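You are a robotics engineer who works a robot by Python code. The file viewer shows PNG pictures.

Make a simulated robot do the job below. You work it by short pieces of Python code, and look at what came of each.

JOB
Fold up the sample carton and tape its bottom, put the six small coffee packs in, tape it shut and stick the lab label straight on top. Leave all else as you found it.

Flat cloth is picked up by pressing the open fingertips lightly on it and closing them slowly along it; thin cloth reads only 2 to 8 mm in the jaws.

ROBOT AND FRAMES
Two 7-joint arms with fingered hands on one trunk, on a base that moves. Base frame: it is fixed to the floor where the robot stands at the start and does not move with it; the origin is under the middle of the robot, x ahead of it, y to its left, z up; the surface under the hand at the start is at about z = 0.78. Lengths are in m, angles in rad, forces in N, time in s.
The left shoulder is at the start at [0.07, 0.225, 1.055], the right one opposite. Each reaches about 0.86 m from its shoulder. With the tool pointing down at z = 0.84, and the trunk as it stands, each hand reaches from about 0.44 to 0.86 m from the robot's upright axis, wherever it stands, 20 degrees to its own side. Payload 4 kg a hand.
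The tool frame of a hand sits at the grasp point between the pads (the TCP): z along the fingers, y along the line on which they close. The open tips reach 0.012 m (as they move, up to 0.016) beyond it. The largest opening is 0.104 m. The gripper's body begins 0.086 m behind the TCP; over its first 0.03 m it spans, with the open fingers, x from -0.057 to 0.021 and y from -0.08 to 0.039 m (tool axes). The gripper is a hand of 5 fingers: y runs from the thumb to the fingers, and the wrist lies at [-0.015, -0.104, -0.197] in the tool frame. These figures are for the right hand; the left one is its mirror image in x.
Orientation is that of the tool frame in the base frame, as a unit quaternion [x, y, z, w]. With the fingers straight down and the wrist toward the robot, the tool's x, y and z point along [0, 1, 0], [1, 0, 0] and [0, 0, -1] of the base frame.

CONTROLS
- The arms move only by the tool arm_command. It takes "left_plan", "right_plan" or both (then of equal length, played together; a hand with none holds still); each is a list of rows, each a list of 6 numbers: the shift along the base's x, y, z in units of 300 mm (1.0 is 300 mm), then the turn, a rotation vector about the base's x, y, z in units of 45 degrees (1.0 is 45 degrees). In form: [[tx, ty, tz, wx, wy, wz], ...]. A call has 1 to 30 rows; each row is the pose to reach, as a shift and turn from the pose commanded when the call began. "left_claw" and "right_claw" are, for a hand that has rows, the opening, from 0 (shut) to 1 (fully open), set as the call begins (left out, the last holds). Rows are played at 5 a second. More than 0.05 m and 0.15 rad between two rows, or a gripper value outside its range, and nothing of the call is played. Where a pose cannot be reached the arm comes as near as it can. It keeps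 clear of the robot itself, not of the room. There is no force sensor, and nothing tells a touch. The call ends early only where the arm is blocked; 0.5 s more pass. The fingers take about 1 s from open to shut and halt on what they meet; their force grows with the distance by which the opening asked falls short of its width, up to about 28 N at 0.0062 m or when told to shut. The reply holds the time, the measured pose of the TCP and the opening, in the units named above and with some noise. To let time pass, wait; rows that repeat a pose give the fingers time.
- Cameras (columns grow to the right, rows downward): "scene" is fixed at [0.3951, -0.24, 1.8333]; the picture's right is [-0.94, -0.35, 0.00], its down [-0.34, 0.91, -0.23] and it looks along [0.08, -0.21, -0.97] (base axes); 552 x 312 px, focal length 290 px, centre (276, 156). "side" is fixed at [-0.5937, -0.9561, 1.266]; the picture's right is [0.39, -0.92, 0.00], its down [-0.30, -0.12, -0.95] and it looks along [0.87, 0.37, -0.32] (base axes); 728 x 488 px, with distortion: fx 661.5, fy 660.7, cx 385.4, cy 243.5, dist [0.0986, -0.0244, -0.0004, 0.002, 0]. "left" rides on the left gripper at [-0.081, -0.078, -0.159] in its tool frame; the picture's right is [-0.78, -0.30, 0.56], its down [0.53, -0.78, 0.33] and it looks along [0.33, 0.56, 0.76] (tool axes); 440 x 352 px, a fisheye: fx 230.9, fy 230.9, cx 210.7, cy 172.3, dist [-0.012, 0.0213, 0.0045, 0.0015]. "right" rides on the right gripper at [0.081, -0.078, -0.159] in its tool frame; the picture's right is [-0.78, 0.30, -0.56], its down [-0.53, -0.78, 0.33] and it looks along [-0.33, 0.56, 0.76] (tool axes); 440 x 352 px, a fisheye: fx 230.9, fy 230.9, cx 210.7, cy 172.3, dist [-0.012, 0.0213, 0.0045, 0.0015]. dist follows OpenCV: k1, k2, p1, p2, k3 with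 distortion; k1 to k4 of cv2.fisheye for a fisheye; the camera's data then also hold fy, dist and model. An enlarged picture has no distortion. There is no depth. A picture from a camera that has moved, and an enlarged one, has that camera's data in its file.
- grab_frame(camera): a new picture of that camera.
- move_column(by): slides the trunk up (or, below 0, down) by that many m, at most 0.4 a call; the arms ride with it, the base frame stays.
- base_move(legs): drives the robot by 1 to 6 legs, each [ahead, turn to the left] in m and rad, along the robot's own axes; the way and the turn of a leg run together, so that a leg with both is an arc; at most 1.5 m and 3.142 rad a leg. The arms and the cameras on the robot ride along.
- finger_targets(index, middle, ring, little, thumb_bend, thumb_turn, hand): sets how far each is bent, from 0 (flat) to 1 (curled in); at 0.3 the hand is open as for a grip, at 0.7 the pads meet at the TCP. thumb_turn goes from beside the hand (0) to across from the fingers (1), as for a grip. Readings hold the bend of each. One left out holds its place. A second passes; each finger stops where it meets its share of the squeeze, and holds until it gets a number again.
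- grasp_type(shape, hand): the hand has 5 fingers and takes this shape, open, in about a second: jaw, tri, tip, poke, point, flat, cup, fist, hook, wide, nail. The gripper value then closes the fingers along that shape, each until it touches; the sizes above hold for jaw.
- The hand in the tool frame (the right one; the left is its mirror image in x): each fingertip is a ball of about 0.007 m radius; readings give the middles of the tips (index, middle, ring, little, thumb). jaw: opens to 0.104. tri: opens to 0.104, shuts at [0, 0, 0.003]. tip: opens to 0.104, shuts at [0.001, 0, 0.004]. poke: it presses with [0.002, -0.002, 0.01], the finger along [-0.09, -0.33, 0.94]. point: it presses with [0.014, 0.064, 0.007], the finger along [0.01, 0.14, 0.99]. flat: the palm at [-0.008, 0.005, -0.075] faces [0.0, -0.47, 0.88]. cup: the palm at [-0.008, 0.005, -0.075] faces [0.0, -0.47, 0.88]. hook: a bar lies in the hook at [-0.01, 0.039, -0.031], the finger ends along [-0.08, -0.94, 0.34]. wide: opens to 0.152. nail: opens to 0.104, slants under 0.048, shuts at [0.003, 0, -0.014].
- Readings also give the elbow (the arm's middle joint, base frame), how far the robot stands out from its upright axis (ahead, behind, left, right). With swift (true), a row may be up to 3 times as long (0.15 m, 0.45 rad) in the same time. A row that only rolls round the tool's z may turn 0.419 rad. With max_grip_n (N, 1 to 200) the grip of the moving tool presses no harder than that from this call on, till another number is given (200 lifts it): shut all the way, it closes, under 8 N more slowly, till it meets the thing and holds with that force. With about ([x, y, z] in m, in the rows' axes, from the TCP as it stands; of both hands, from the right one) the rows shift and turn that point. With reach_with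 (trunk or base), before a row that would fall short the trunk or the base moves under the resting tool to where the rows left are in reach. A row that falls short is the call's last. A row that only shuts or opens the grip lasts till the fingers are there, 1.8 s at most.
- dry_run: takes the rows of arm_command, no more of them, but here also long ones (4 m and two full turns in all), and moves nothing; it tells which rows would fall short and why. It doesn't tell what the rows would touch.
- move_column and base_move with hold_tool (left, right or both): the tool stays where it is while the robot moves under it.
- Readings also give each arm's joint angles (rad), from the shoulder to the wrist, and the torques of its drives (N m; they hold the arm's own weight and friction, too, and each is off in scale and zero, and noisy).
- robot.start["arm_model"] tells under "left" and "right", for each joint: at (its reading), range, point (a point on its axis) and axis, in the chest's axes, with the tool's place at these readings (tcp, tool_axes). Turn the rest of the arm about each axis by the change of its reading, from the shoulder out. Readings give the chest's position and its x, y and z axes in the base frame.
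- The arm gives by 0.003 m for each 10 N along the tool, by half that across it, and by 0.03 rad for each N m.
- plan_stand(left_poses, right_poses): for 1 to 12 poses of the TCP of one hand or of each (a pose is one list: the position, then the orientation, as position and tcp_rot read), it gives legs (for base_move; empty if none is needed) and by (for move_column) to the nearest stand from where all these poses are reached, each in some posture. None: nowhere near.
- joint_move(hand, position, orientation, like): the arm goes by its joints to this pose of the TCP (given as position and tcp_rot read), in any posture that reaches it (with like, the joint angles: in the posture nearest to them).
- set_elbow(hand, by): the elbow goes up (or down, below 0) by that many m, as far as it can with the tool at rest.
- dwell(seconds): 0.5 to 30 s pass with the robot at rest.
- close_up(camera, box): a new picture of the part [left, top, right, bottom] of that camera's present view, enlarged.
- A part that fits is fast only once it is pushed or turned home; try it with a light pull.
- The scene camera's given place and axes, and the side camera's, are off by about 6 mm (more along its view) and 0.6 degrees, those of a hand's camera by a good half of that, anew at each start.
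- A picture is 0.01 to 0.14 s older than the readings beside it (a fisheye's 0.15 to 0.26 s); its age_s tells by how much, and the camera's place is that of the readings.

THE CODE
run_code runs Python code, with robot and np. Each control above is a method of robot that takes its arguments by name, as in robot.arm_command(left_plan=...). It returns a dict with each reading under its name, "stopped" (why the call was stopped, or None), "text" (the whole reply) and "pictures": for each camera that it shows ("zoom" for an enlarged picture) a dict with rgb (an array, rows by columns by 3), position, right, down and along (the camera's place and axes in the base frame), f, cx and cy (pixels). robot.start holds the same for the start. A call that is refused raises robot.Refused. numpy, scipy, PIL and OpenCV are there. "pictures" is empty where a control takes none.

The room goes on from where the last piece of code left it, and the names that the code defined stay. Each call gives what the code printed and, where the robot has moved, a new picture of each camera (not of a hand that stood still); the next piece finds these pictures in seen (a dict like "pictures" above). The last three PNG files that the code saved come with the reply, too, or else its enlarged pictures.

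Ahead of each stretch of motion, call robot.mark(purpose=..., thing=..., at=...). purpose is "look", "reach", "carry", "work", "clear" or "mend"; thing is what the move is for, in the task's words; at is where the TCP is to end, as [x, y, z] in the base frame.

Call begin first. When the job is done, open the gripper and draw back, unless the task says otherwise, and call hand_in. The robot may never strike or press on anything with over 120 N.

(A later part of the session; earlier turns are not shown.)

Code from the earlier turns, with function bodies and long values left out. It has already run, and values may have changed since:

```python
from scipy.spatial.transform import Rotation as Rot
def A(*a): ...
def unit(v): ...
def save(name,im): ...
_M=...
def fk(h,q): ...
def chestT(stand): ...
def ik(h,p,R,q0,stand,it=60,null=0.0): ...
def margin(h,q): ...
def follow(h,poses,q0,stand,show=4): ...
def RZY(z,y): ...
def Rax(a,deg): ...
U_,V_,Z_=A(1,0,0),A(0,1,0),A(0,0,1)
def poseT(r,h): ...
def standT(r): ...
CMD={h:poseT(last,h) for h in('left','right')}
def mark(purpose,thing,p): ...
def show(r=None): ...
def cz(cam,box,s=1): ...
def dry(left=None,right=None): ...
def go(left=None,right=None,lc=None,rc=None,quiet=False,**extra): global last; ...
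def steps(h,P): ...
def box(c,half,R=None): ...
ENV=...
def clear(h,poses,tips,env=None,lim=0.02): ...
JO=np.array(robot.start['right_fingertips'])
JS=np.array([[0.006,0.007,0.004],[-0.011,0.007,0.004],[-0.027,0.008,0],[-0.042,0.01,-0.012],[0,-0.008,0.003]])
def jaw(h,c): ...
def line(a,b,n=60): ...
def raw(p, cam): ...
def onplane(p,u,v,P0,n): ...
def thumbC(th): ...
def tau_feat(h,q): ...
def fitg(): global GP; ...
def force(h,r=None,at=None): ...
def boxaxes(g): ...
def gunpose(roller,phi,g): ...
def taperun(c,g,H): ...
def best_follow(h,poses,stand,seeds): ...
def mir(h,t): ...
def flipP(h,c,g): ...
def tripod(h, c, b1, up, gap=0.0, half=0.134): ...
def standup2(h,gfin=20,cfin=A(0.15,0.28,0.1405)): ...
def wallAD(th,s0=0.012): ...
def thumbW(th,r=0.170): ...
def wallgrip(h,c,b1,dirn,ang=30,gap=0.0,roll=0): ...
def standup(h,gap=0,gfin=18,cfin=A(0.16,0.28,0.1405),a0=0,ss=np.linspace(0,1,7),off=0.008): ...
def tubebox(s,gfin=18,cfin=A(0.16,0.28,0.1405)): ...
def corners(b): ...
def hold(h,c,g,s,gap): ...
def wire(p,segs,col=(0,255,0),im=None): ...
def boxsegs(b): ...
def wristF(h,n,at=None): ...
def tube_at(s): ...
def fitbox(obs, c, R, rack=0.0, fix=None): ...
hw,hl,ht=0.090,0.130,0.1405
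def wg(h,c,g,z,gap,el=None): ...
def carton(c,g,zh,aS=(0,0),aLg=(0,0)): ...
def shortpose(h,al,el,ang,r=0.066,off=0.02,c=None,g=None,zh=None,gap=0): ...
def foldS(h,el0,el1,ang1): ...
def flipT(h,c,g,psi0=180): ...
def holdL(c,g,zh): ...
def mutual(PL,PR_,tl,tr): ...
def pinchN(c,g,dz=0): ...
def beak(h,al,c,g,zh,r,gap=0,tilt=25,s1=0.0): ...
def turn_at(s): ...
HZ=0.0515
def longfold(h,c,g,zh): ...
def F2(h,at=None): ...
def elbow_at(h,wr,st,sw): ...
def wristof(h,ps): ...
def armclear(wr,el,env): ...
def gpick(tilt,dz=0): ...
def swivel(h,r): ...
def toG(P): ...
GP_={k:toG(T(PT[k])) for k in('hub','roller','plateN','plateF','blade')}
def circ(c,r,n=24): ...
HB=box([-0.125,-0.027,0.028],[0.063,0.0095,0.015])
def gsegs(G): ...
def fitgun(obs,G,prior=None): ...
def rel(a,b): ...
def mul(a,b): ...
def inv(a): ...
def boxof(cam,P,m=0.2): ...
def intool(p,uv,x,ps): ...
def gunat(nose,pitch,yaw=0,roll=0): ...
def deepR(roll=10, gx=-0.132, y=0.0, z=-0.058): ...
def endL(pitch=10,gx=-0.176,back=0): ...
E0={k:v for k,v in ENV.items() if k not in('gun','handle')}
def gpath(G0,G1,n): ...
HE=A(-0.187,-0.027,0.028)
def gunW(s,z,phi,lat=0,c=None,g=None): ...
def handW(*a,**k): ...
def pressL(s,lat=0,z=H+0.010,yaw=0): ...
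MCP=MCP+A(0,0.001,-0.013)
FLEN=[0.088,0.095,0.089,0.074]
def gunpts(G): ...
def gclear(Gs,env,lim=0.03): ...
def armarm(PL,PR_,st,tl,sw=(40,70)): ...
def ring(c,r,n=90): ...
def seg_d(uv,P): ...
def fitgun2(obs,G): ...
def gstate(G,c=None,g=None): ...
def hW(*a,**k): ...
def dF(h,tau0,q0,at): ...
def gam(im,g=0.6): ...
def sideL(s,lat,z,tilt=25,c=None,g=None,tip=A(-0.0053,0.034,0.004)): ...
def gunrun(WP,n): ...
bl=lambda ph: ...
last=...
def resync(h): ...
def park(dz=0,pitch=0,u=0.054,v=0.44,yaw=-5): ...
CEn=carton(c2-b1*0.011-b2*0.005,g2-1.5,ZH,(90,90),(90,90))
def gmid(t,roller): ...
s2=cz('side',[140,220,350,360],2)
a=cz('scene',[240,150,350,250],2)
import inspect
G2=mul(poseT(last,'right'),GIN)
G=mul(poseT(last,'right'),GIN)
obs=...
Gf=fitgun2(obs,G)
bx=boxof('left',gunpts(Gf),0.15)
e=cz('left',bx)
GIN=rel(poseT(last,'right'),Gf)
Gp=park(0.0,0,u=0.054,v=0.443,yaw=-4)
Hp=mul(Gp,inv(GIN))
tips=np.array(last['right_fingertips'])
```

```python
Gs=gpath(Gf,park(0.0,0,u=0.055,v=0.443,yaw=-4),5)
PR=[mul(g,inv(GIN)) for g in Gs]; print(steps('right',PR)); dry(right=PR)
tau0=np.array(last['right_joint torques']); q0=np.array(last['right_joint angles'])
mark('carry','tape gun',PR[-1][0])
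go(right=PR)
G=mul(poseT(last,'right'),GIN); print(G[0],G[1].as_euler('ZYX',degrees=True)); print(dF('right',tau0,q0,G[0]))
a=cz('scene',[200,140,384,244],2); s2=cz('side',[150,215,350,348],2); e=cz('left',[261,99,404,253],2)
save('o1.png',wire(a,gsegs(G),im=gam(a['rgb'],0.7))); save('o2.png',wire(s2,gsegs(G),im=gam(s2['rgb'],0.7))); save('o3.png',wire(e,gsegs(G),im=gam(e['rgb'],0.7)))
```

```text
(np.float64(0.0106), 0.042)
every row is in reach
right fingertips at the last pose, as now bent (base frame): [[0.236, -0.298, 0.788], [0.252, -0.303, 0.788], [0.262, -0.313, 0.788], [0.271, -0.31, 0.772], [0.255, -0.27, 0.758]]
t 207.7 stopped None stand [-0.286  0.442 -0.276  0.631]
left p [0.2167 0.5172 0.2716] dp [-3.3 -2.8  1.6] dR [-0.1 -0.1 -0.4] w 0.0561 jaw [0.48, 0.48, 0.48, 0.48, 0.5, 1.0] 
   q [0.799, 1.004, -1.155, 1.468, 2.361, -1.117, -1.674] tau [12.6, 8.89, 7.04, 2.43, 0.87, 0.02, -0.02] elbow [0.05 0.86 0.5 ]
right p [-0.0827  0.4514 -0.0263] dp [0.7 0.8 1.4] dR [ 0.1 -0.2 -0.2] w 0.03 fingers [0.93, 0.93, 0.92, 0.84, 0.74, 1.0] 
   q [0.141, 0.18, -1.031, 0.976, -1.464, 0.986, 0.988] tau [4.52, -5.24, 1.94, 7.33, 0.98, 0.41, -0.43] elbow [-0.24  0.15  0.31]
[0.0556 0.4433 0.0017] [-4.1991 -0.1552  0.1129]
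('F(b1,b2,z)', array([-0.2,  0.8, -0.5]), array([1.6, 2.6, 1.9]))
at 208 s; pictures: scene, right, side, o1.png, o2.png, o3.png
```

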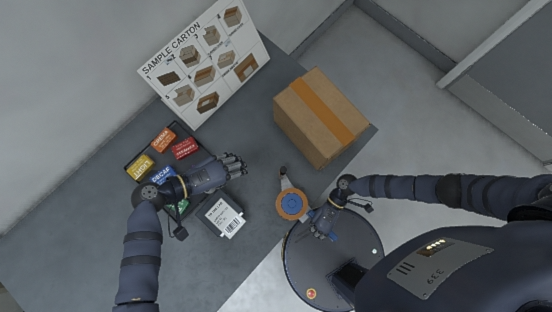

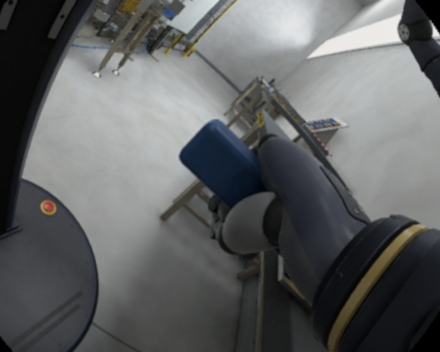

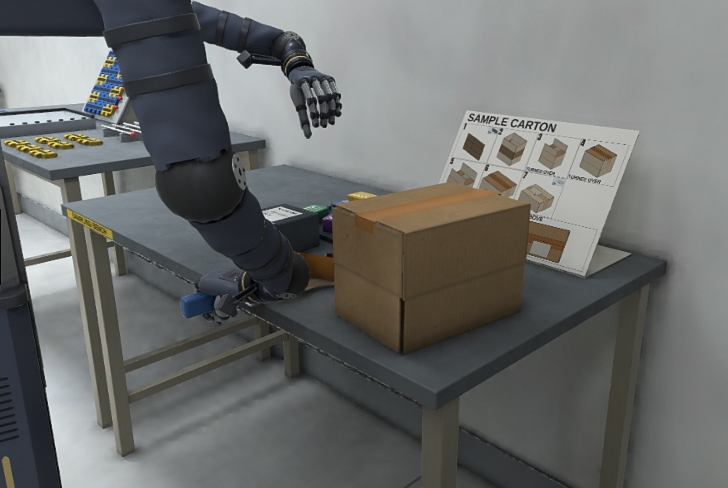

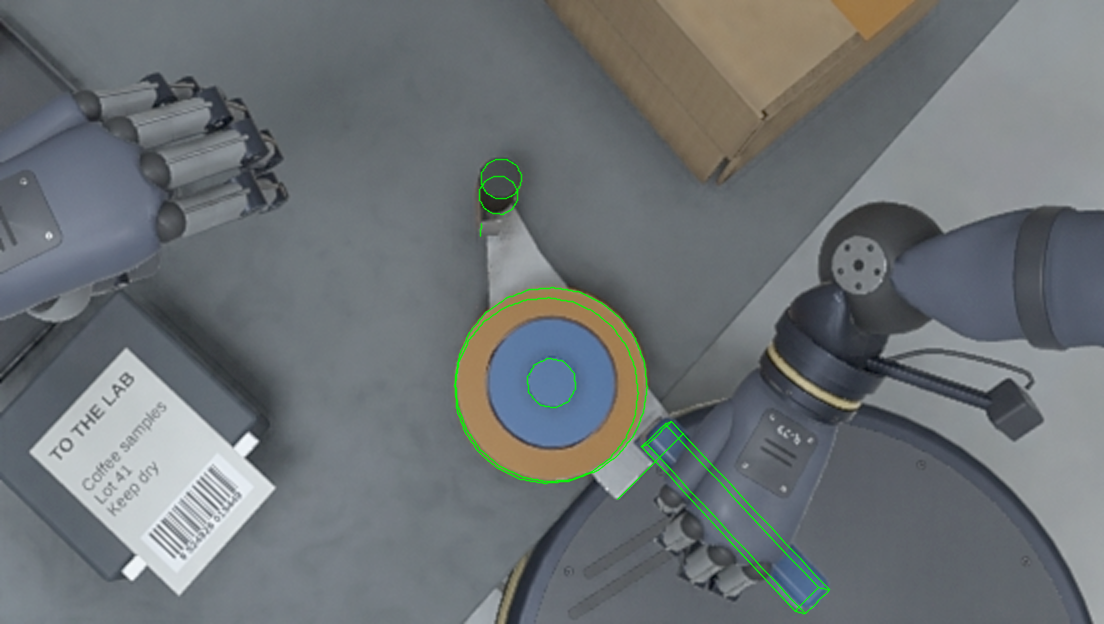

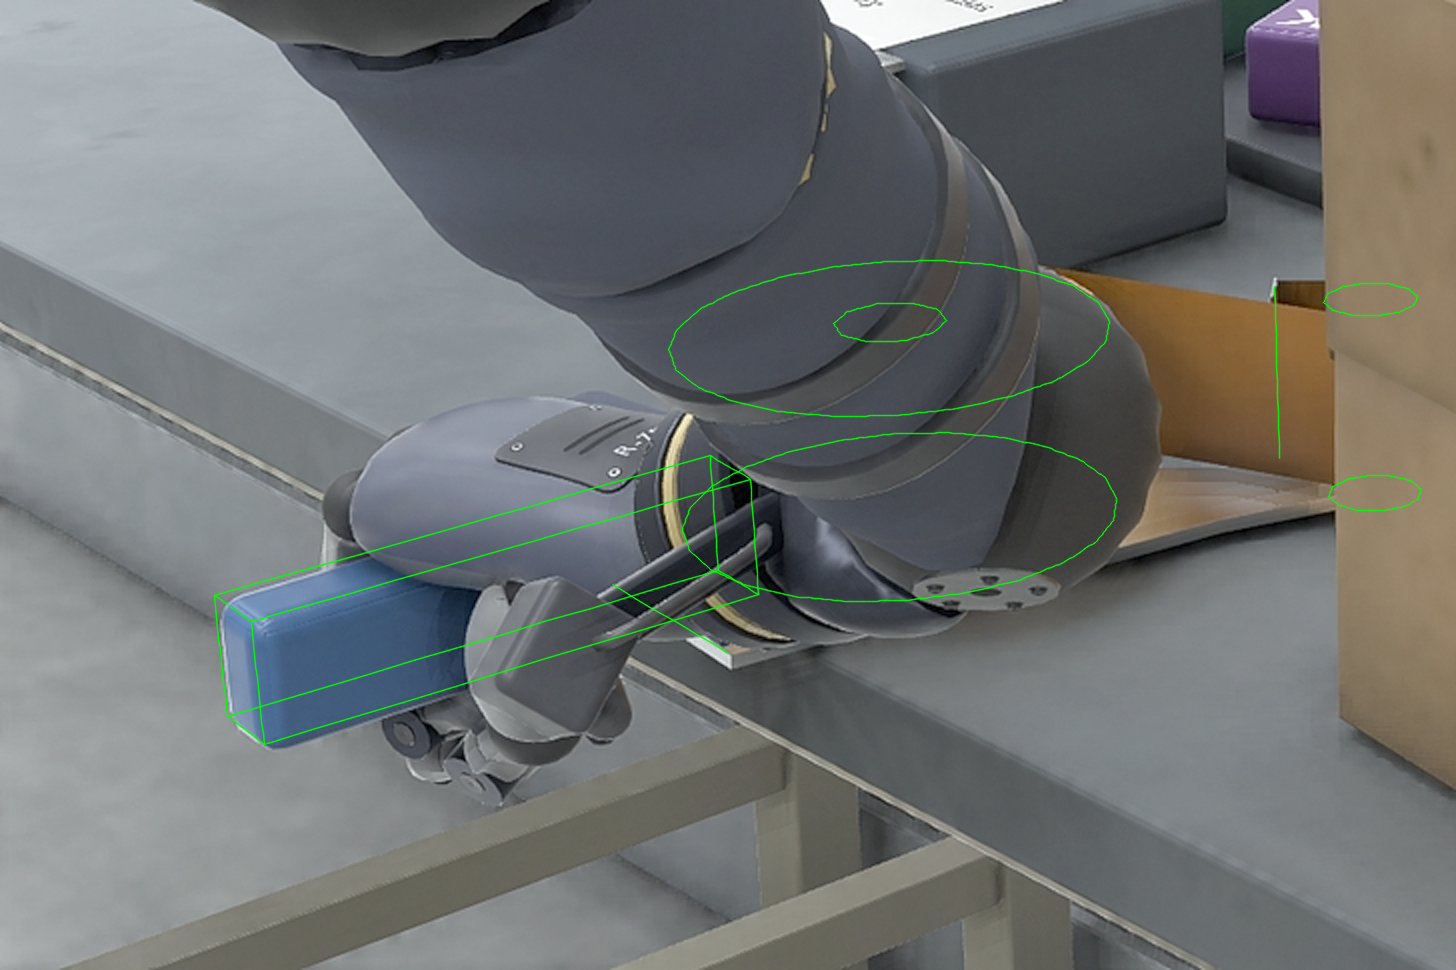

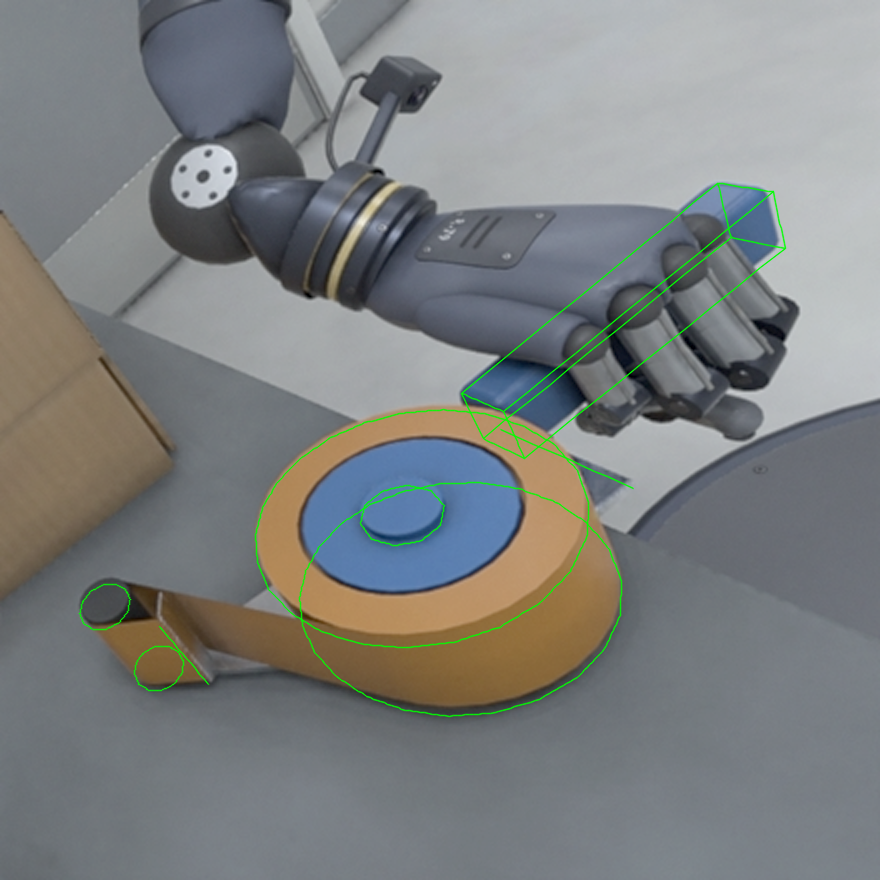

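```python
h='right'; q=np.array(last[h+'_joint angles']); x,R,pts,axs=fk(h,q); c_,Rc=chestT(standT(last))
dt=np.array(last[h+'_joint torques'])-tau_feat(h,q)@GP; print('resid',dt.round(2))
for gx in(0.02,0,-0.02,-0.04,-0.055,-0.07):
    P_=Rc.T@(G[0]+G[1].apply([gx,-0.01,0.028])-c_); J=np.cross(axs,P_-pts); print(gx,(J[:,2]*4.5).round(2))
```

```text
resid [-1.02 -2.74  0.6   2.36  0.2  -0.13 -0.47]
0.02 [ 1.26 -1.39  0.42  1.85  0.24  0.05 -0.56]
0 [ 1.17 -1.38  0.4   1.79  0.29  0.1  -0.49]
-0.02 [ 1.08 -1.36  0.38  1.73  0.33  0.14 -0.41]
-0.04 [ 1.   -1.34  0.37  1.67  0.37  0.19 -0.33]
-0.055 [ 0.93 -1.33  0.35  1.62  0.41  0.22 -0.27]
-0.07 [ 0.86 -1.31  0.34  1.58  0.44  0.25 -0.21]
at 208 s; pictures: none, as the robot has not moved
```

```python
p,R=CMD['right']; go(right=[(p+A(0,0,-0.003),R)],quiet=True)
HREL=CMD['right']; GPARK=mul(poseT(last,'right'),GIN); print(GPARK[0],GPARK[1].as_euler('ZYX',degrees=True))
mark('clear','tape gun',HREL[0]-HREL[1].apply([0,0,0.09]))
r=robot.grasp_type(shape='jaw',hand='right'); last=r; show()
a=cz('scene',[200,140,384,244],2); s2=cz('side',[150,215,350,348],2); e=cz('left',[261,99,404,253],2)
G=GPARK
save('o1.png',wire(a,gsegs(G),im=gam(a['rgb'],0.7))); save('o2.png',wire(s2,gsegs(G),im=gam(s2['rgb'],0.7))); save('o3.png',wire(e,gsegs(G),im=gam(e['rgb'],0.7)))
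```

```text
[ 0.0554  0.4423 -0.0018] [-4.2875 -0.5485  0.0298]
t 209.2 stopped None stand [-0.286  0.443 -0.276  0.633]
left p [0.2162 0.5171 0.2717] dp [-3.8 -2.9  1.7] dR [-0.1 -0.1 -0.4] w 0.0561 jaw [0.48, 0.48, 0.48, 0.48, 0.5, 1.0] 
   q [0.799, 1.004, -1.155, 1.468, 2.361, -1.117, -1.676] tau [12.63, 8.31, 7.29, 2.51, 0.9, 0.04, -0.03] elbow [0.05 0.86 0.5 ]
right p [-0.083   0.4508 -0.0308] dp [ 0.4  0.2 -0.1] dR [-0.1 -0.3  0.2] w 0.0381 jaw [0.8, 0.8, 0.8, 0.77, 0.48, 1.0] 
   q [0.145, 0.175, -1.035, 0.967, -1.468, 0.983, 0.984] tau [3.99, -2.8, 1.47, 4.51, 0.58, 0.23, 0.14] elbow [-0.24  0.15  0.31]
at 209 s; pictures: scene, right, side, o1.png, o2.png, o3.png
```

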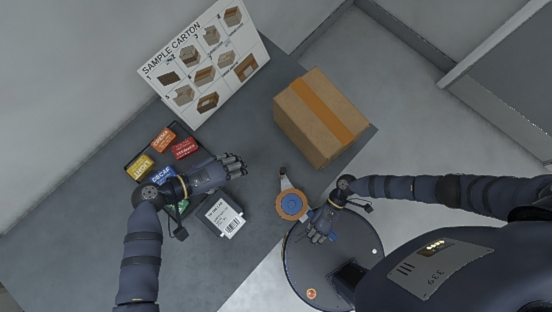

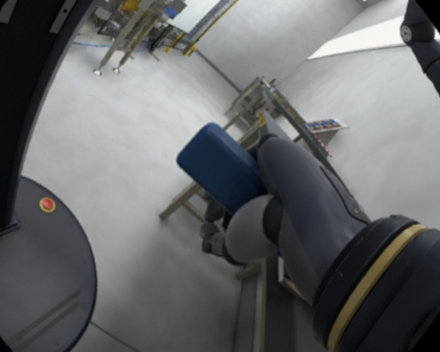

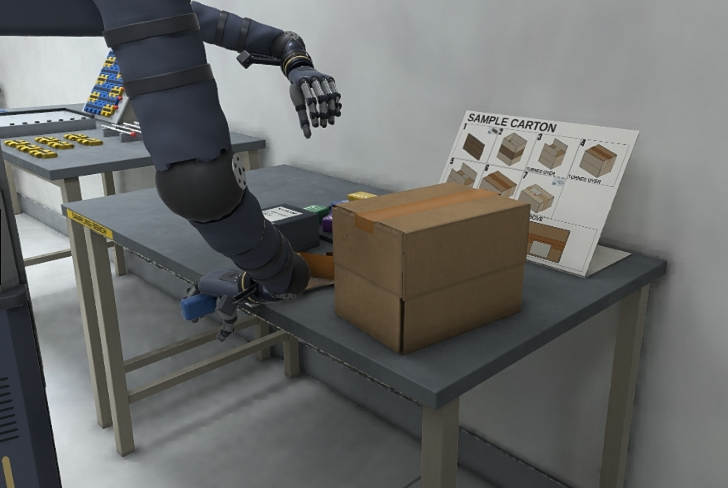

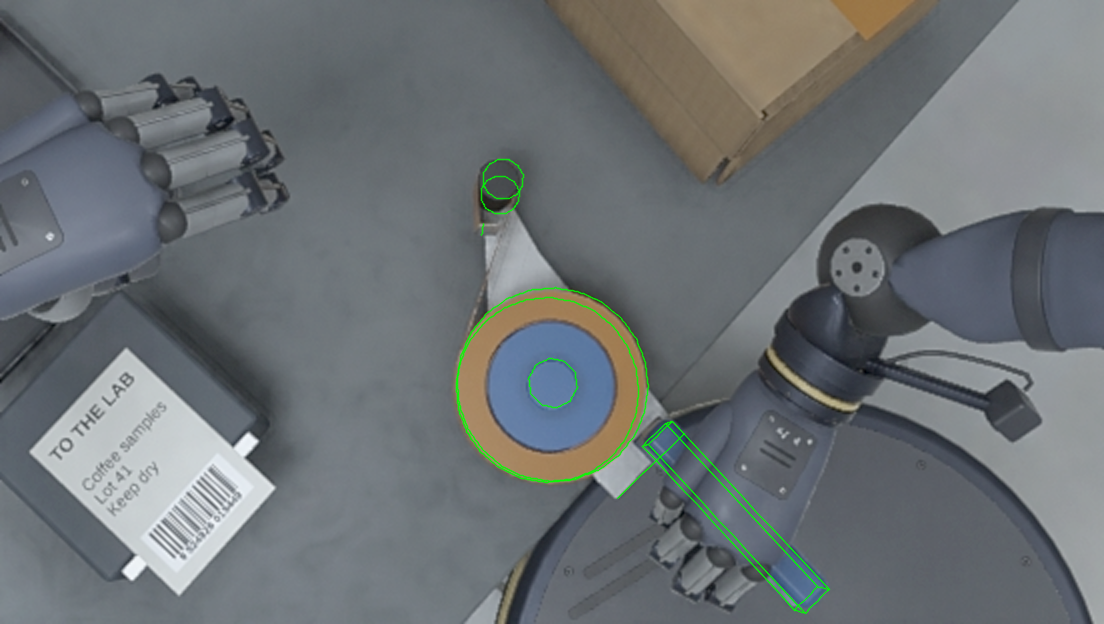

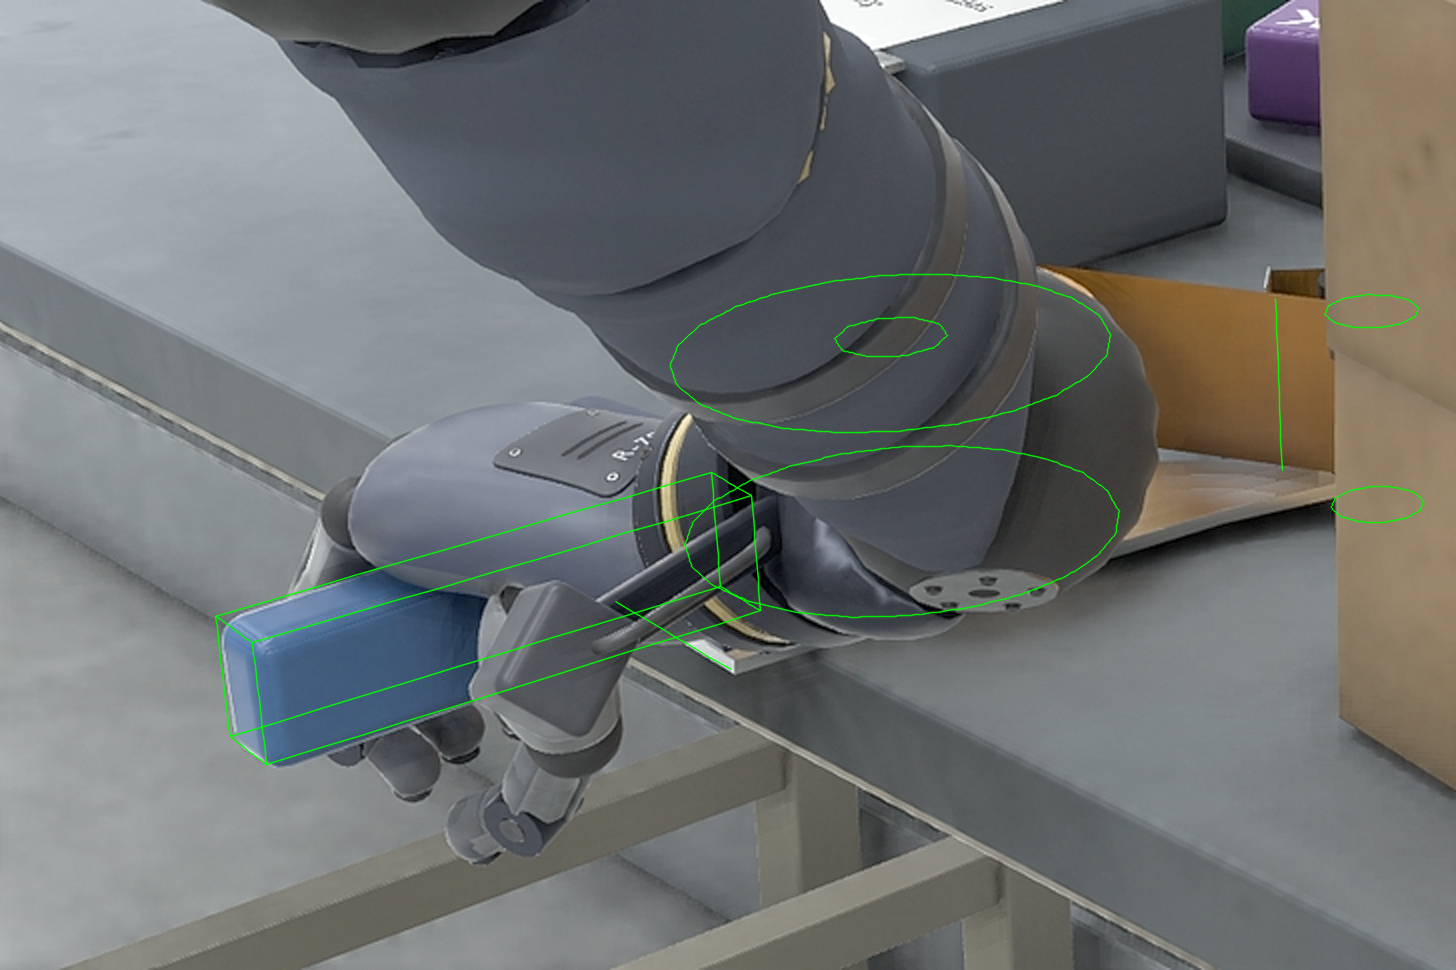

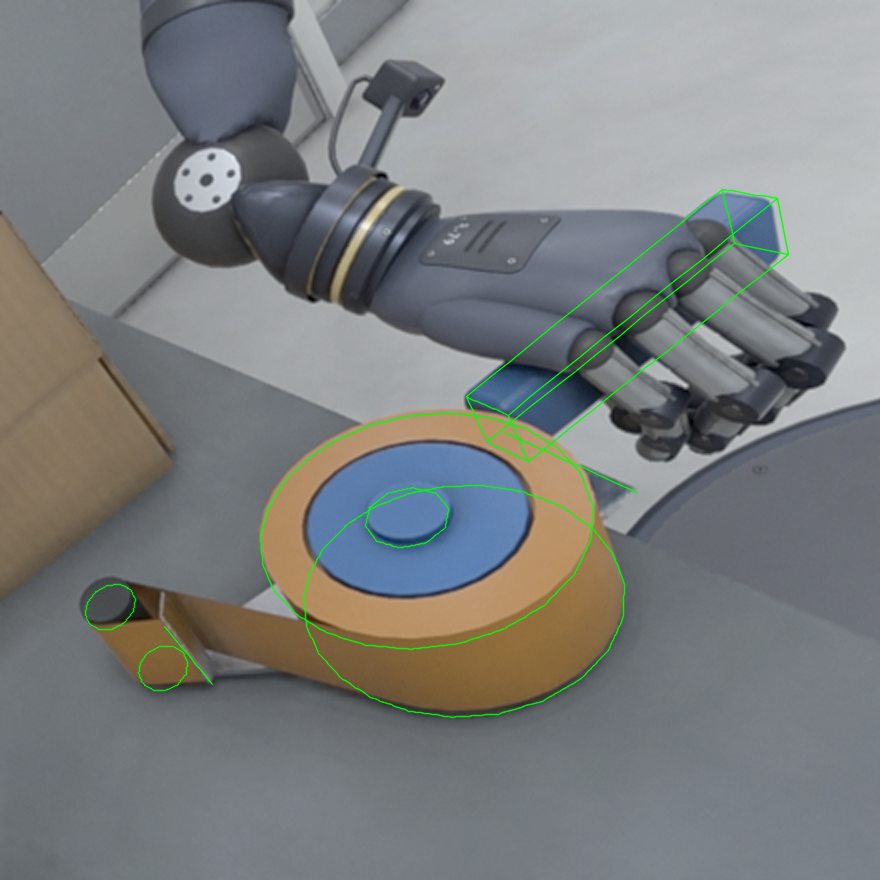

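```python
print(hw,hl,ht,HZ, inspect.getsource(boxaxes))
c2=A(0.1826,0.1743); g2=79.2; b1,b2=boxaxes(g2); print(b1,b2)
BX=box(A(c2[0],c2[1],0.0968),[0.092,0.1325,0.0968],Rot.from_matrix(np.array([b2,b1,Z_]).T) if np.linalg.det(np.array([b2,b1,Z_]))>0 else None)
print(np.linalg.det(np.array([b2,b1,Z_])))
a=cz('scene',[250,60,410,180],2); s2=cz('side',[320,170,560,360],2)
save('o1.png',wire(a,boxsegs(BX),im=gam(a['rgb'],0.7))); save('o2.png',wire(s2,boxsegs(BX),im=gam(s2['rgb'],0.7)))
r=robot.grab_frame(camera='scene'); print(r.get('right_bend'),r.get('time'))
```

```text
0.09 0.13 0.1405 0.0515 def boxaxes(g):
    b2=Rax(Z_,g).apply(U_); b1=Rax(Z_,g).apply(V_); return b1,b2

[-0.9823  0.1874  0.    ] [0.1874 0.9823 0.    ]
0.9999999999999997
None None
at 213 s; pictures: o1.png, o2.png
```

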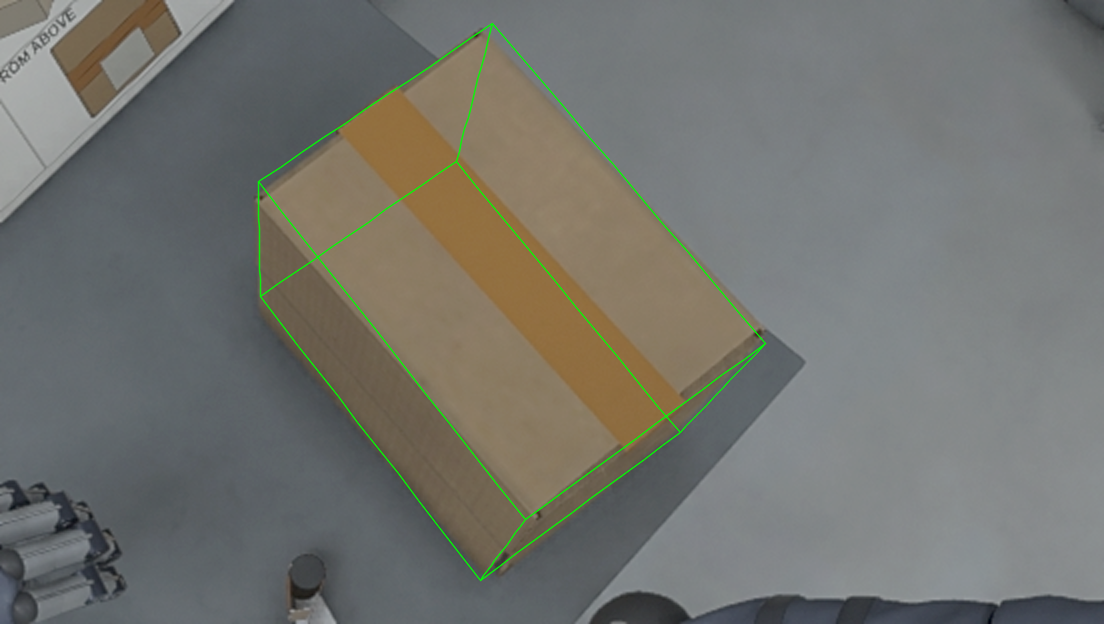

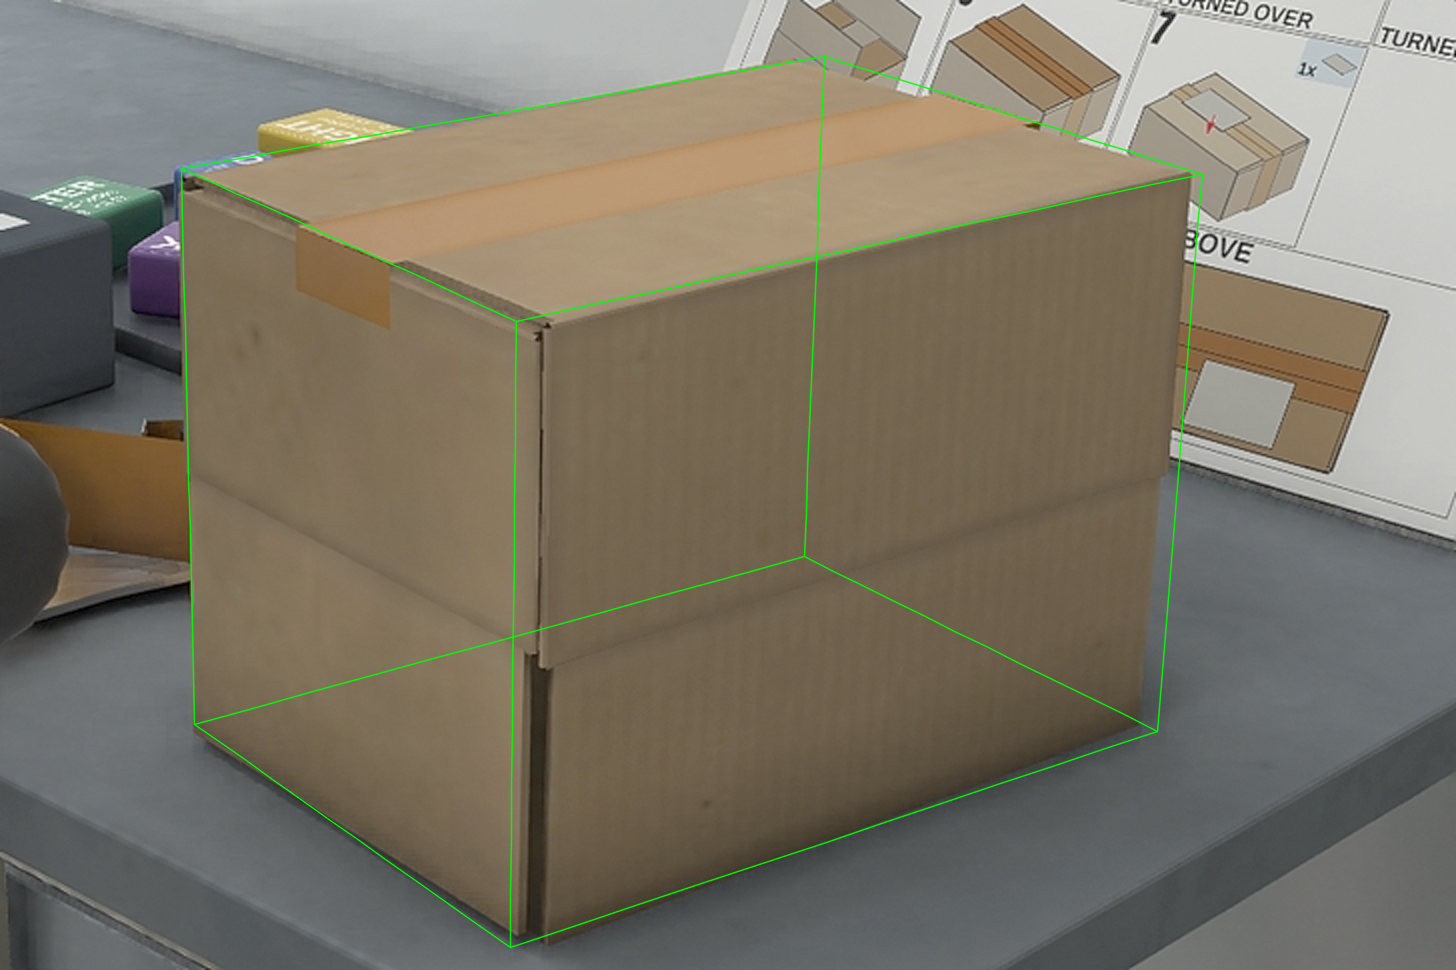

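```python
obs=[(a,(538,516),(hw,hl,HZ)),(a,(760,333),(-hw,hl,HZ)),(a,(477,35),(-hw,-hl,HZ)),(a,(259,199),(hw,-hl,HZ)),
     (s2,(544,330),(-hw,hl,HZ)),(s2,(189,184),(hw,hl,HZ)),(s2,(1188,175),(-hw-0.001,-hl,HZ)),(s2,(538,658),(-hw,hl,-HZ)),(s2,(1166,474),(-hw-0.001,-hl,-HZ))]
cc_,Rc_,rk=fitbox(obs,A(c2[0],c2[1],ht),Rax(Z_,g2),fix='table')
BX=box(A(cc_[0],cc_[1],0.0968),[0.092,0.1325,0.0968],Rc_)
save('o1.png',wire(a,boxsegs(BX),im=gam(a['rgb'],0.7))); save('o2.png',wire(s2,boxsegs(BX),im=gam(s2['rgb'],0.7)))
print(JO,JS)
```

```text
centre [0.1826 0.1756 0.1401] yaw,pitch,roll [82.1  0.   0. ] rack 0.3 res mm [-0.3  0.4  0.1 -0.3  0.6 -2.2 -0.3 -0.7  0.2 -1.  -0.9 -0.9 -0.8 -0.7  0.7  3.1 -1.3  0.3]
[[ 0.0052  0.0581  0.0027]
 [-0.0108  0.059   0.0037]
 [-0.0283  0.0591  0.0007]
 [-0.0432  0.0576 -0.0194]
 [ 0.0006 -0.0596  0.0027]] [[ 0.006  0.007  0.004]
 [-0.011  0.007  0.004]
 [-0.027  0.008  0.   ]
 [-0.042  0.01  -0.012]
 [ 0.    -0.008  0.003]]
at 213 s; pictures: o1.png, o2.png
```

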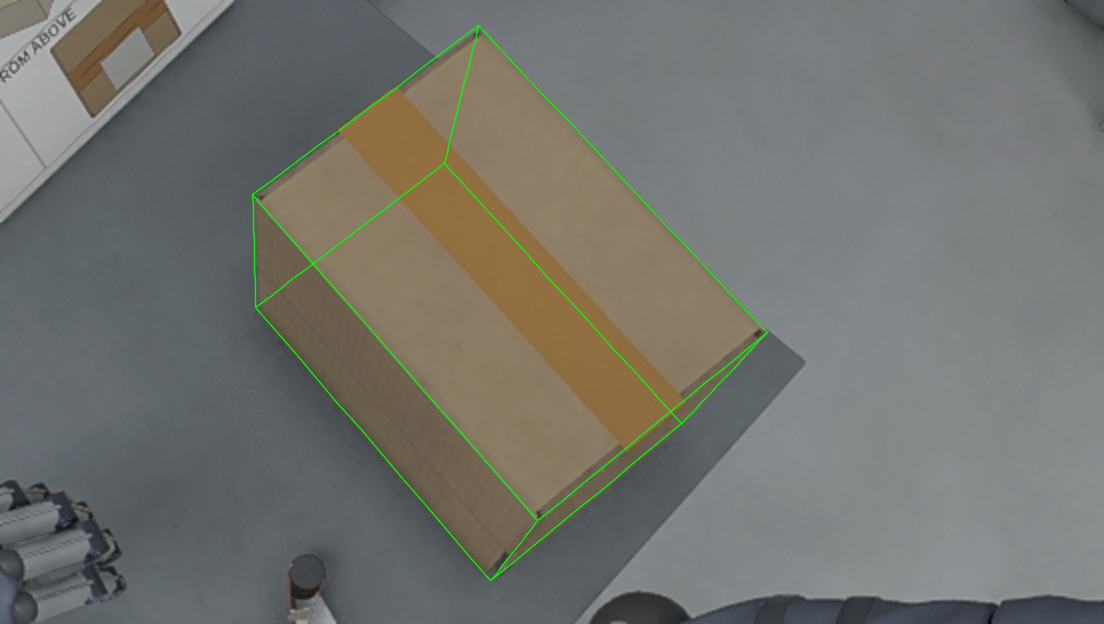

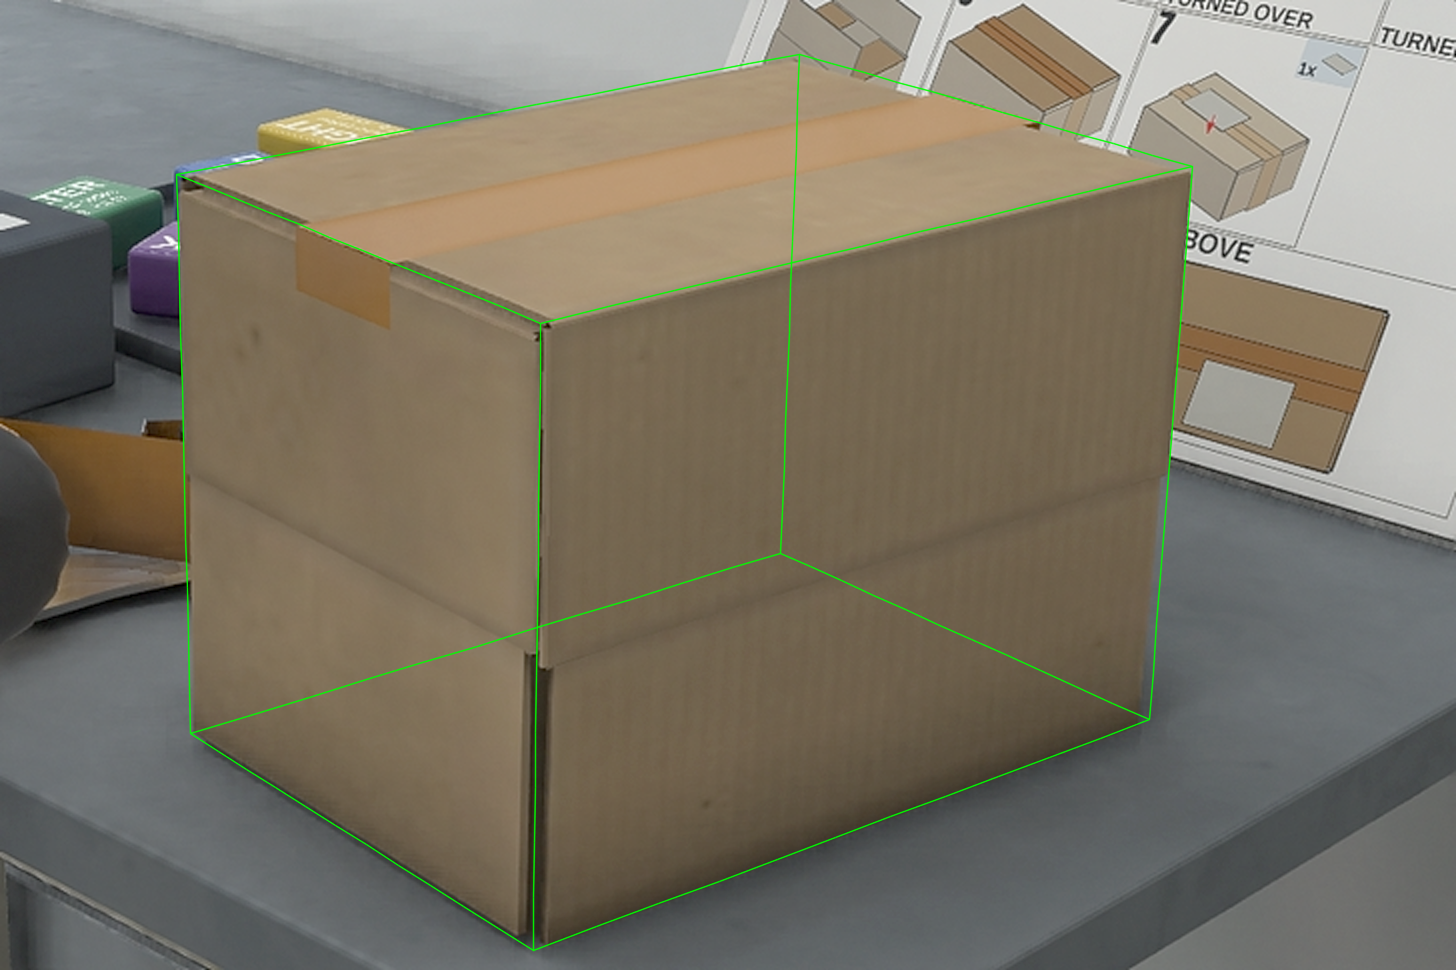

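```python
c2=cc_[:2].copy(); g2=82.1; b1,b2=boxaxes(g2)
CLW=0.6
def tripod(h,C,th,gap,g=None,claw=CLW):
    # C: point on the turning axis (carton middle); gap: tip surface to wall (neg = press)
    b1,b2=boxaxes(g2 if g is None else g); n=b2 if h=='left' else -b2
    R=Rax(b2,th)*RZY(-n,-b1); t=jaw(h,claw); m=A((t[1][0]+t[4][0])/2,0,0.0035)
    return (A(*C)+n*(0.092+0.007+gap)-R.apply(m),R)
def flipstage(h,C0,C1,zmid,th0,th1,gap,n=16,g0=None,g1=None):
    g0=g2 if g0 is None else g0; g1=g0 if g1 is None else g1; out=[]
    for t in np.linspace(0,1,n+1)[1:]:
        C=A(*C0)+(A(*C1)-A(*C0))*t; out.append(tripod(h,C,th0+(th1-th0)*t,gap,g0+(g1-g0)*t))
    return out
# needed axis height against turn angle
def lowest(al,stage):
    # body corners in (forward,up) relative to wall centre; start: flaps down
    P=A(0.1325,0.053),A(-0.1325,0.053),A(0.1325,-0.1405),A(-0.1325,-0.1405)
    a_=np.radians(al+90*stage); return max(-( -p[0]*np.sin(a_)+p[1]*np.cos(a_)) for p in P)
print([round(lowest(x,0),3) for x in range(0,91,10)]); print([round(lowest(x,1),3) for x in range(0,91,10)])
last=robot.dry_run(right_plan=[[0,0,0,0,0,0]]) if False else last
st0=standT(last)
def flipposes(h,stage,th0,gap=-0.005,c=None):
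    c=c2 if c is None else c
    return [tripod(h,A(c[0],c[1],lowest(x,stage)+0.012*(0<x<90)),th0+x,gap) for x in range(0,91,10)]
for zt in(0.35,0.40,0.45,0.5,0.63):
    st=(st0[0],st0[1],st0[2],zt)
    for th0 in (0,10):
        o=[]
        for h in('left','right'):
            P=flipposes(h,0,th0)+flipposes(h,0,th0)[::-1]+flipposes(h,1,th0)
            q,e_,_=ik(h,*P[0],last[h+'_joint angles'],st,it=150,null=0.15); q,w_,out=follow(h,P,q,st,show=0)
            o.append((h,round(w_,4),round(min(margin(h,x[0]).min() for x in out),2)))
        print(zt,th0,o)
```

```text
[np.float64(0.14), np.float64(0.161), np.float64(0.177), np.float64(0.188), np.float64(0.193), np.float64(0.192), np.float64(0.185), np.float64(0.173), np.float64(0.155), np.float64(0.132)]
[np.float64(0.132), np.float64(0.14), np.float64(0.143), np.float64(0.141), np.float64(0.136), np.float64(0.126), np.float64(0.112), np.float64(0.095), np.float64(0.075), np.float64(0.053)]
0.35 0 [('left', np.float64(0.0002), np.float64(0.06)), ('right', np.float64(0.1342), np.float64(0.02))]
0.35 10 [('left', np.float64(0.0002), np.float64(0.12)), ('right', np.float64(0.138), np.float64(0.02))]
0.4 0 [('left', np.float64(0.0002), np.float64(0.07)), ('right', np.float64(0.1425), np.float64(0.02))]
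0.4 10 [('left', np.float64(0.0002), np.float64(0.16)), ('right', np.float64(0.1223), np.float64(0.02))]
0.45 0 [('left', np.float64(0.0002), np.float64(0.12)), ('right', np.float64(0.1505), np.float64(0.02))]
0.45 10 [('left', np.float64(0.0002), np.float64(0.1)), ('right', np.float64(0.134), np.float64(0.02))]
0.5 0 [('left', np.float64(0.0001), np.float64(0.14)), ('right', np.float64(0.1414), np.float64(0.02))]
0.5 10 [('left', np.float64(0.0002), np.float64(0.13)), ('right', np.float64(0.1475), np.float64(0.02))]
0.63 0 [('left', np.float64(0.0557), np.float64(0.02)), ('right', np.float64(0.1862), np.float64(0.02))]
0.63 10 [('left', np.float64(0.0801), np.float64(0.02)), ('right', np.float64(0.1907), np.float64(0.02))]
at 213 s; pictures: none, as the robot has not moved
```

```python
print(_M['left']['rg'].T,_M['right']['rg'].T)
st=(st0[0],st0[1],st0[2],0.42)
for h in('left','right'):
    P=flipposes(h,0,10)
    q,e_,_=ik(h,*P[0],last[h+'_joint angles'],st,it=150,null=0.15); print(e_); follow(h,P,q,st,show=2)
    follow(h,flipposes(h,1,10),q,st,show=2)
```

```text
[[-1.1519 -0.4014 -2.5656  0.0349 -2.8623 -2.0071 -3.002 ]
 [ 2.9671  2.5656  2.5656  2.5133  2.8623  2.0071  3.002 ]] [[-1.1519 -0.4014 -2.5656  0.0349 -2.8623 -2.0071 -3.002 ]
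 [ 2.9671  2.5656  2.5656  2.5133  2.8623  2.0071  3.002 ]]
2.4078737401713224e-05
left 0 err 0.0000 [ 0.56  0.66 -1.19  1.85  2.38  0.27  0.11] mrg 0.48 elbow [0.04 0.78 0.19] wrist [0.12 0.48 0.15]
left 2 err 0.0000 [ 1.33  0.72 -1.92  2.01  2.71  0.52  0.64] mrg 0.15 elbow [0.14 0.77 0.35] wrist [0.13 0.48 0.23]
left 4 err 0.0000 [ 1.76  0.59 -2.29  2.02  2.76  0.39  1.24] mrg 0.10 elbow [0.16 0.73 0.46] wrist [0.15 0.48 0.28]
left 6 err 0.0000 [ 1.84  0.55 -2.34  1.94  2.57  0.11  1.78] mrg 0.22 elbow [0.16 0.72 0.48] wrist [0.18 0.47 0.29]
left 8 err 0.0001 [ 1.6   0.63 -2.08  1.78  2.37 -0.28  2.11] mrg 0.49 elbow [0.16 0.74 0.42] wrist [0.21 0.47 0.27]
left 9 err 0.0001 [ 1.39  0.63 -1.89  1.65  2.34 -0.47  2.15] mrg 0.52 elbow [0.15 0.74 0.36] wrist [0.23 0.47 0.24]
left 0 err 0.0000 [ 0.52  0.64 -1.16  1.82  2.35  0.25  0.11] mrg 0.51 elbow [0.03 0.78 0.19] wrist [0.12 0.48 0.14]
left 2 err 0.0000 [ 1.2   0.71 -1.86  1.94  2.61  0.48  0.65] mrg 0.25 elbow [0.13 0.77 0.32] wrist [0.13 0.48 0.2 ]
left 4 err 0.0000 [ 1.54  0.61 -2.2   1.92  2.68  0.38  1.16] mrg 0.18 elbow [0.16 0.73 0.4 ] wrist [0.15 0.48 0.22]
left 6 err 0.0000 [ 1.58  0.57 -2.24  1.82  2.59  0.12  1.59] mrg 0.27 elbow [0.16 0.72 0.41] wrist [0.18 0.47 0.22]
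left 8 err 0.0001 [ 1.36  0.59 -2.    1.63  2.36 -0.27  1.95] mrg 0.50 elbow [0.15 0.73 0.35] wrist [0.21 0.47 0.19]
left 9 err 0.0002 [ 1.17  0.57 -1.8   1.48  2.32 -0.49  1.99] mrg 0.54 elbow [0.14 0.73 0.3 ] wrist [0.23 0.47 0.16]
0.0001466331855906198
right 0 err 0.0001 [ 0.6   1.03 -1.01  1.37 -0.16  0.81  2.84] mrg 0.16 elbow [-0.25 -0.09  0.27] wrist [ 0.04 -0.1   0.15]
right 2 err 0.0000 [ 1.64  1.1  -2.28  1.53  0.35  0.73  2.93] mrg 0.07 elbow [-0.2  -0.11  0.42] wrist [ 0.05 -0.1   0.23]
right 4 err 0.0569 [ 1.76  1.03 -2.48  1.58  0.52  0.7   2.98] mrg 0.02 elbow [-0.18 -0.11  0.44] wrist [ 0.05 -0.09  0.23]
right 6 err 0.1160 [ 1.77  1.01 -2.55  1.71  0.73  0.53  2.98] mrg 0.02 elbow [-0.18 -0.11  0.44] wrist [ 0.03 -0.05  0.22]
right 8 err 0.0000 [ 1.08  0.95 -1.24  1.24  2.27 -1.37  1.51] mrg 0.59 elbow [-0.17 -0.09  0.33] wrist [ 0.13 -0.11  0.27]
right 9 err 0.0000 [ 1.05  0.85 -1.24  1.08  2.25 -1.49  1.57] mrg 0.51 elbow [-0.15 -0.08  0.31] wrist [ 0.15 -0.12  0.24]
right 0 err 0.0001 [ 0.59  1.01 -1.01  1.35 -0.16  0.82  2.83] mrg 0.17 elbow [-0.24 -0.08  0.27] wrist [ 0.04 -0.1   0.14]
right 2 err 0.0000 [ 1.48  1.07 -2.18  1.46  0.35  0.74  2.88] mrg 0.12 elbow [-0.19 -0.11  0.39] wrist [ 0.05 -0.1   0.2 ]
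right 4 err 0.0393 [ 1.63  0.98 -2.45  1.47  0.5   0.74  2.98] mrg 0.02 elbow [-0.17 -0.1   0.42] wrist [ 0.05 -0.09  0.19]
right 6 err 0.0953 [ 1.6   0.93 -2.53  1.54  0.68  0.64  2.98] mrg 0.02 elbow [-0.15 -0.1   0.41] wrist [ 0.03 -0.06  0.16]
right 8 err 0.1476 [ 1.6   0.91 -2.55  1.7   0.94  0.37  2.98] mrg 0.02 elbow [-0.14 -0.09  0.41] wrist [ 0.02 -0.01  0.16]
right 9 err 0.0000 [ 0.95  0.72 -1.23  0.85  2.2  -1.49  1.39] mrg 0.52 elbow [-0.13 -0.05  0.27] wrist [ 0.15 -0.12  0.16]
at 213 s; pictures: none, as the robot has not moved
```

```python
print(MCP,FLEN)
Gk=GPARK; 
EG=dict(E0); EG['roll']=box(A(Gk[0][0],Gk[0][1],0.03),[0.052,0.052,0.031],Rax(Z_,0)); EG['nose']=box(Gk[0]+Gk[1].apply([0.085,-0.047,0.03]),[0.034,0.026,0.029],Gk[1]); EG['handle']=box(Gk[0]+Gk[1].apply(HB[0]),HB[1],Gk[1])
tl=jaw('left',0.6)
for th0 in(0,10,20,30):
    for stg in (0,1):
        print(th0,stg,end=' '); clear('left',flipposes('left',stg,th0),tl,env=EG,lim=0.025)
POKE=A(0.002,-0.002,0.010); PD=unit(A(-0.09,-0.33,0.94)); PC=POKE-PD*0.007
def pivot(C,gap,th=-30,be=15,ga=0,g=None):
    b1,b2=boxaxes(g2 if g is None else g)
    R=Rax(Z_,-ga)*Rax(b1,be)*Rax(b2,th)*RZY(b2,-b1)
    return (A(*C)-b2*(0.092+0.007+gap)-R.apply(PC),R)
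print(pivot((0,0,0),0,0,20,0)[1].as_matrix().round(2))
```

```text
[[ 0.011  0.028 -0.077]
 [-0.011  0.03  -0.077]
 [-0.03   0.027 -0.079]
 [-0.047  0.019 -0.084]] [0.088, 0.095, 0.089, 0.074]
0 0 left clearance {('roll', 'wrist'): (0.0179, 0)}
0 1 left clearance {('roll', 'wrist'): (0.01, 0), ('nose', 'wrist'): (0.0225, 9), ('nose', 'f3'): (-0.0109, 9), ('nose', 'palm'): (-0.0166, 9), ('nose', 'f2'): (0.005, 9), ('table', 'f0'): (-0.001, 9), ('table', 'palm'): (0.02, 9), ('table', 'f1'): (-0.0081, 9), ('table', 'f2'): (-0.0026, 9), ('table', 'f3'): (0.0076, 9), ('nose', 'f1'): (0.0239, 9)}
10 0 left clearance {}
10 1 left clearance {('nose', 'f3'): (-0.0111, 9), ('nose', 'f2'): (0.001, 9), ('nose', 'palm'): (-0.0174, 9), ('nose', 'f1'): (0.0189, 9), ('table', 'f0'): (-0.0026, 9), ('table', 'palm'): (0.0194, 9), ('table', 'f1'): (-0.0063, 9), ('table', 'f2'): (0.0022, 9), ('table', 'f3'): (0.015, 9)}
20 0 left clearance {}
20 1 left clearance {('nose', 'f2'): (-0.002, 9), ('nose', 'palm'): (-0.0145, 9), ('nose', 'f3'): (-0.0112, 9), ('nose', 'f1'): (0.0142, 9), ('table', 'f0'): (-0.0027, 9), ('table', 'palm'): (0.0175, 9), ('table', 'f1'): (-0.0029, 9), ('table', 'f2'): (0.0084, 9), ('table', 'f3'): (0.0233, 9)}
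30 0 left clearance {}
30 1 left clearance {('nose', 'f2'): (-0.0038, 9), ('nose', 'palm'): (-0.0072, 9), ('nose', 'f3'): (-0.0112, 9), ('nose', 'f1'): (0.0102, 9), ('table', 'f0'): (-0.0013, 9), ('table', 'palm'): (0.0163, 9), ('table', 'f1'): (0.002, 9), ('table', 'f2'): (0.0157, 9)}
[[ 0.05  0.99  0.13]
 [ 0.34 -0.14  0.93]
 [ 0.94 -0.   -0.34]]
at 213 s; pictures: none, as the robot has not moved
```

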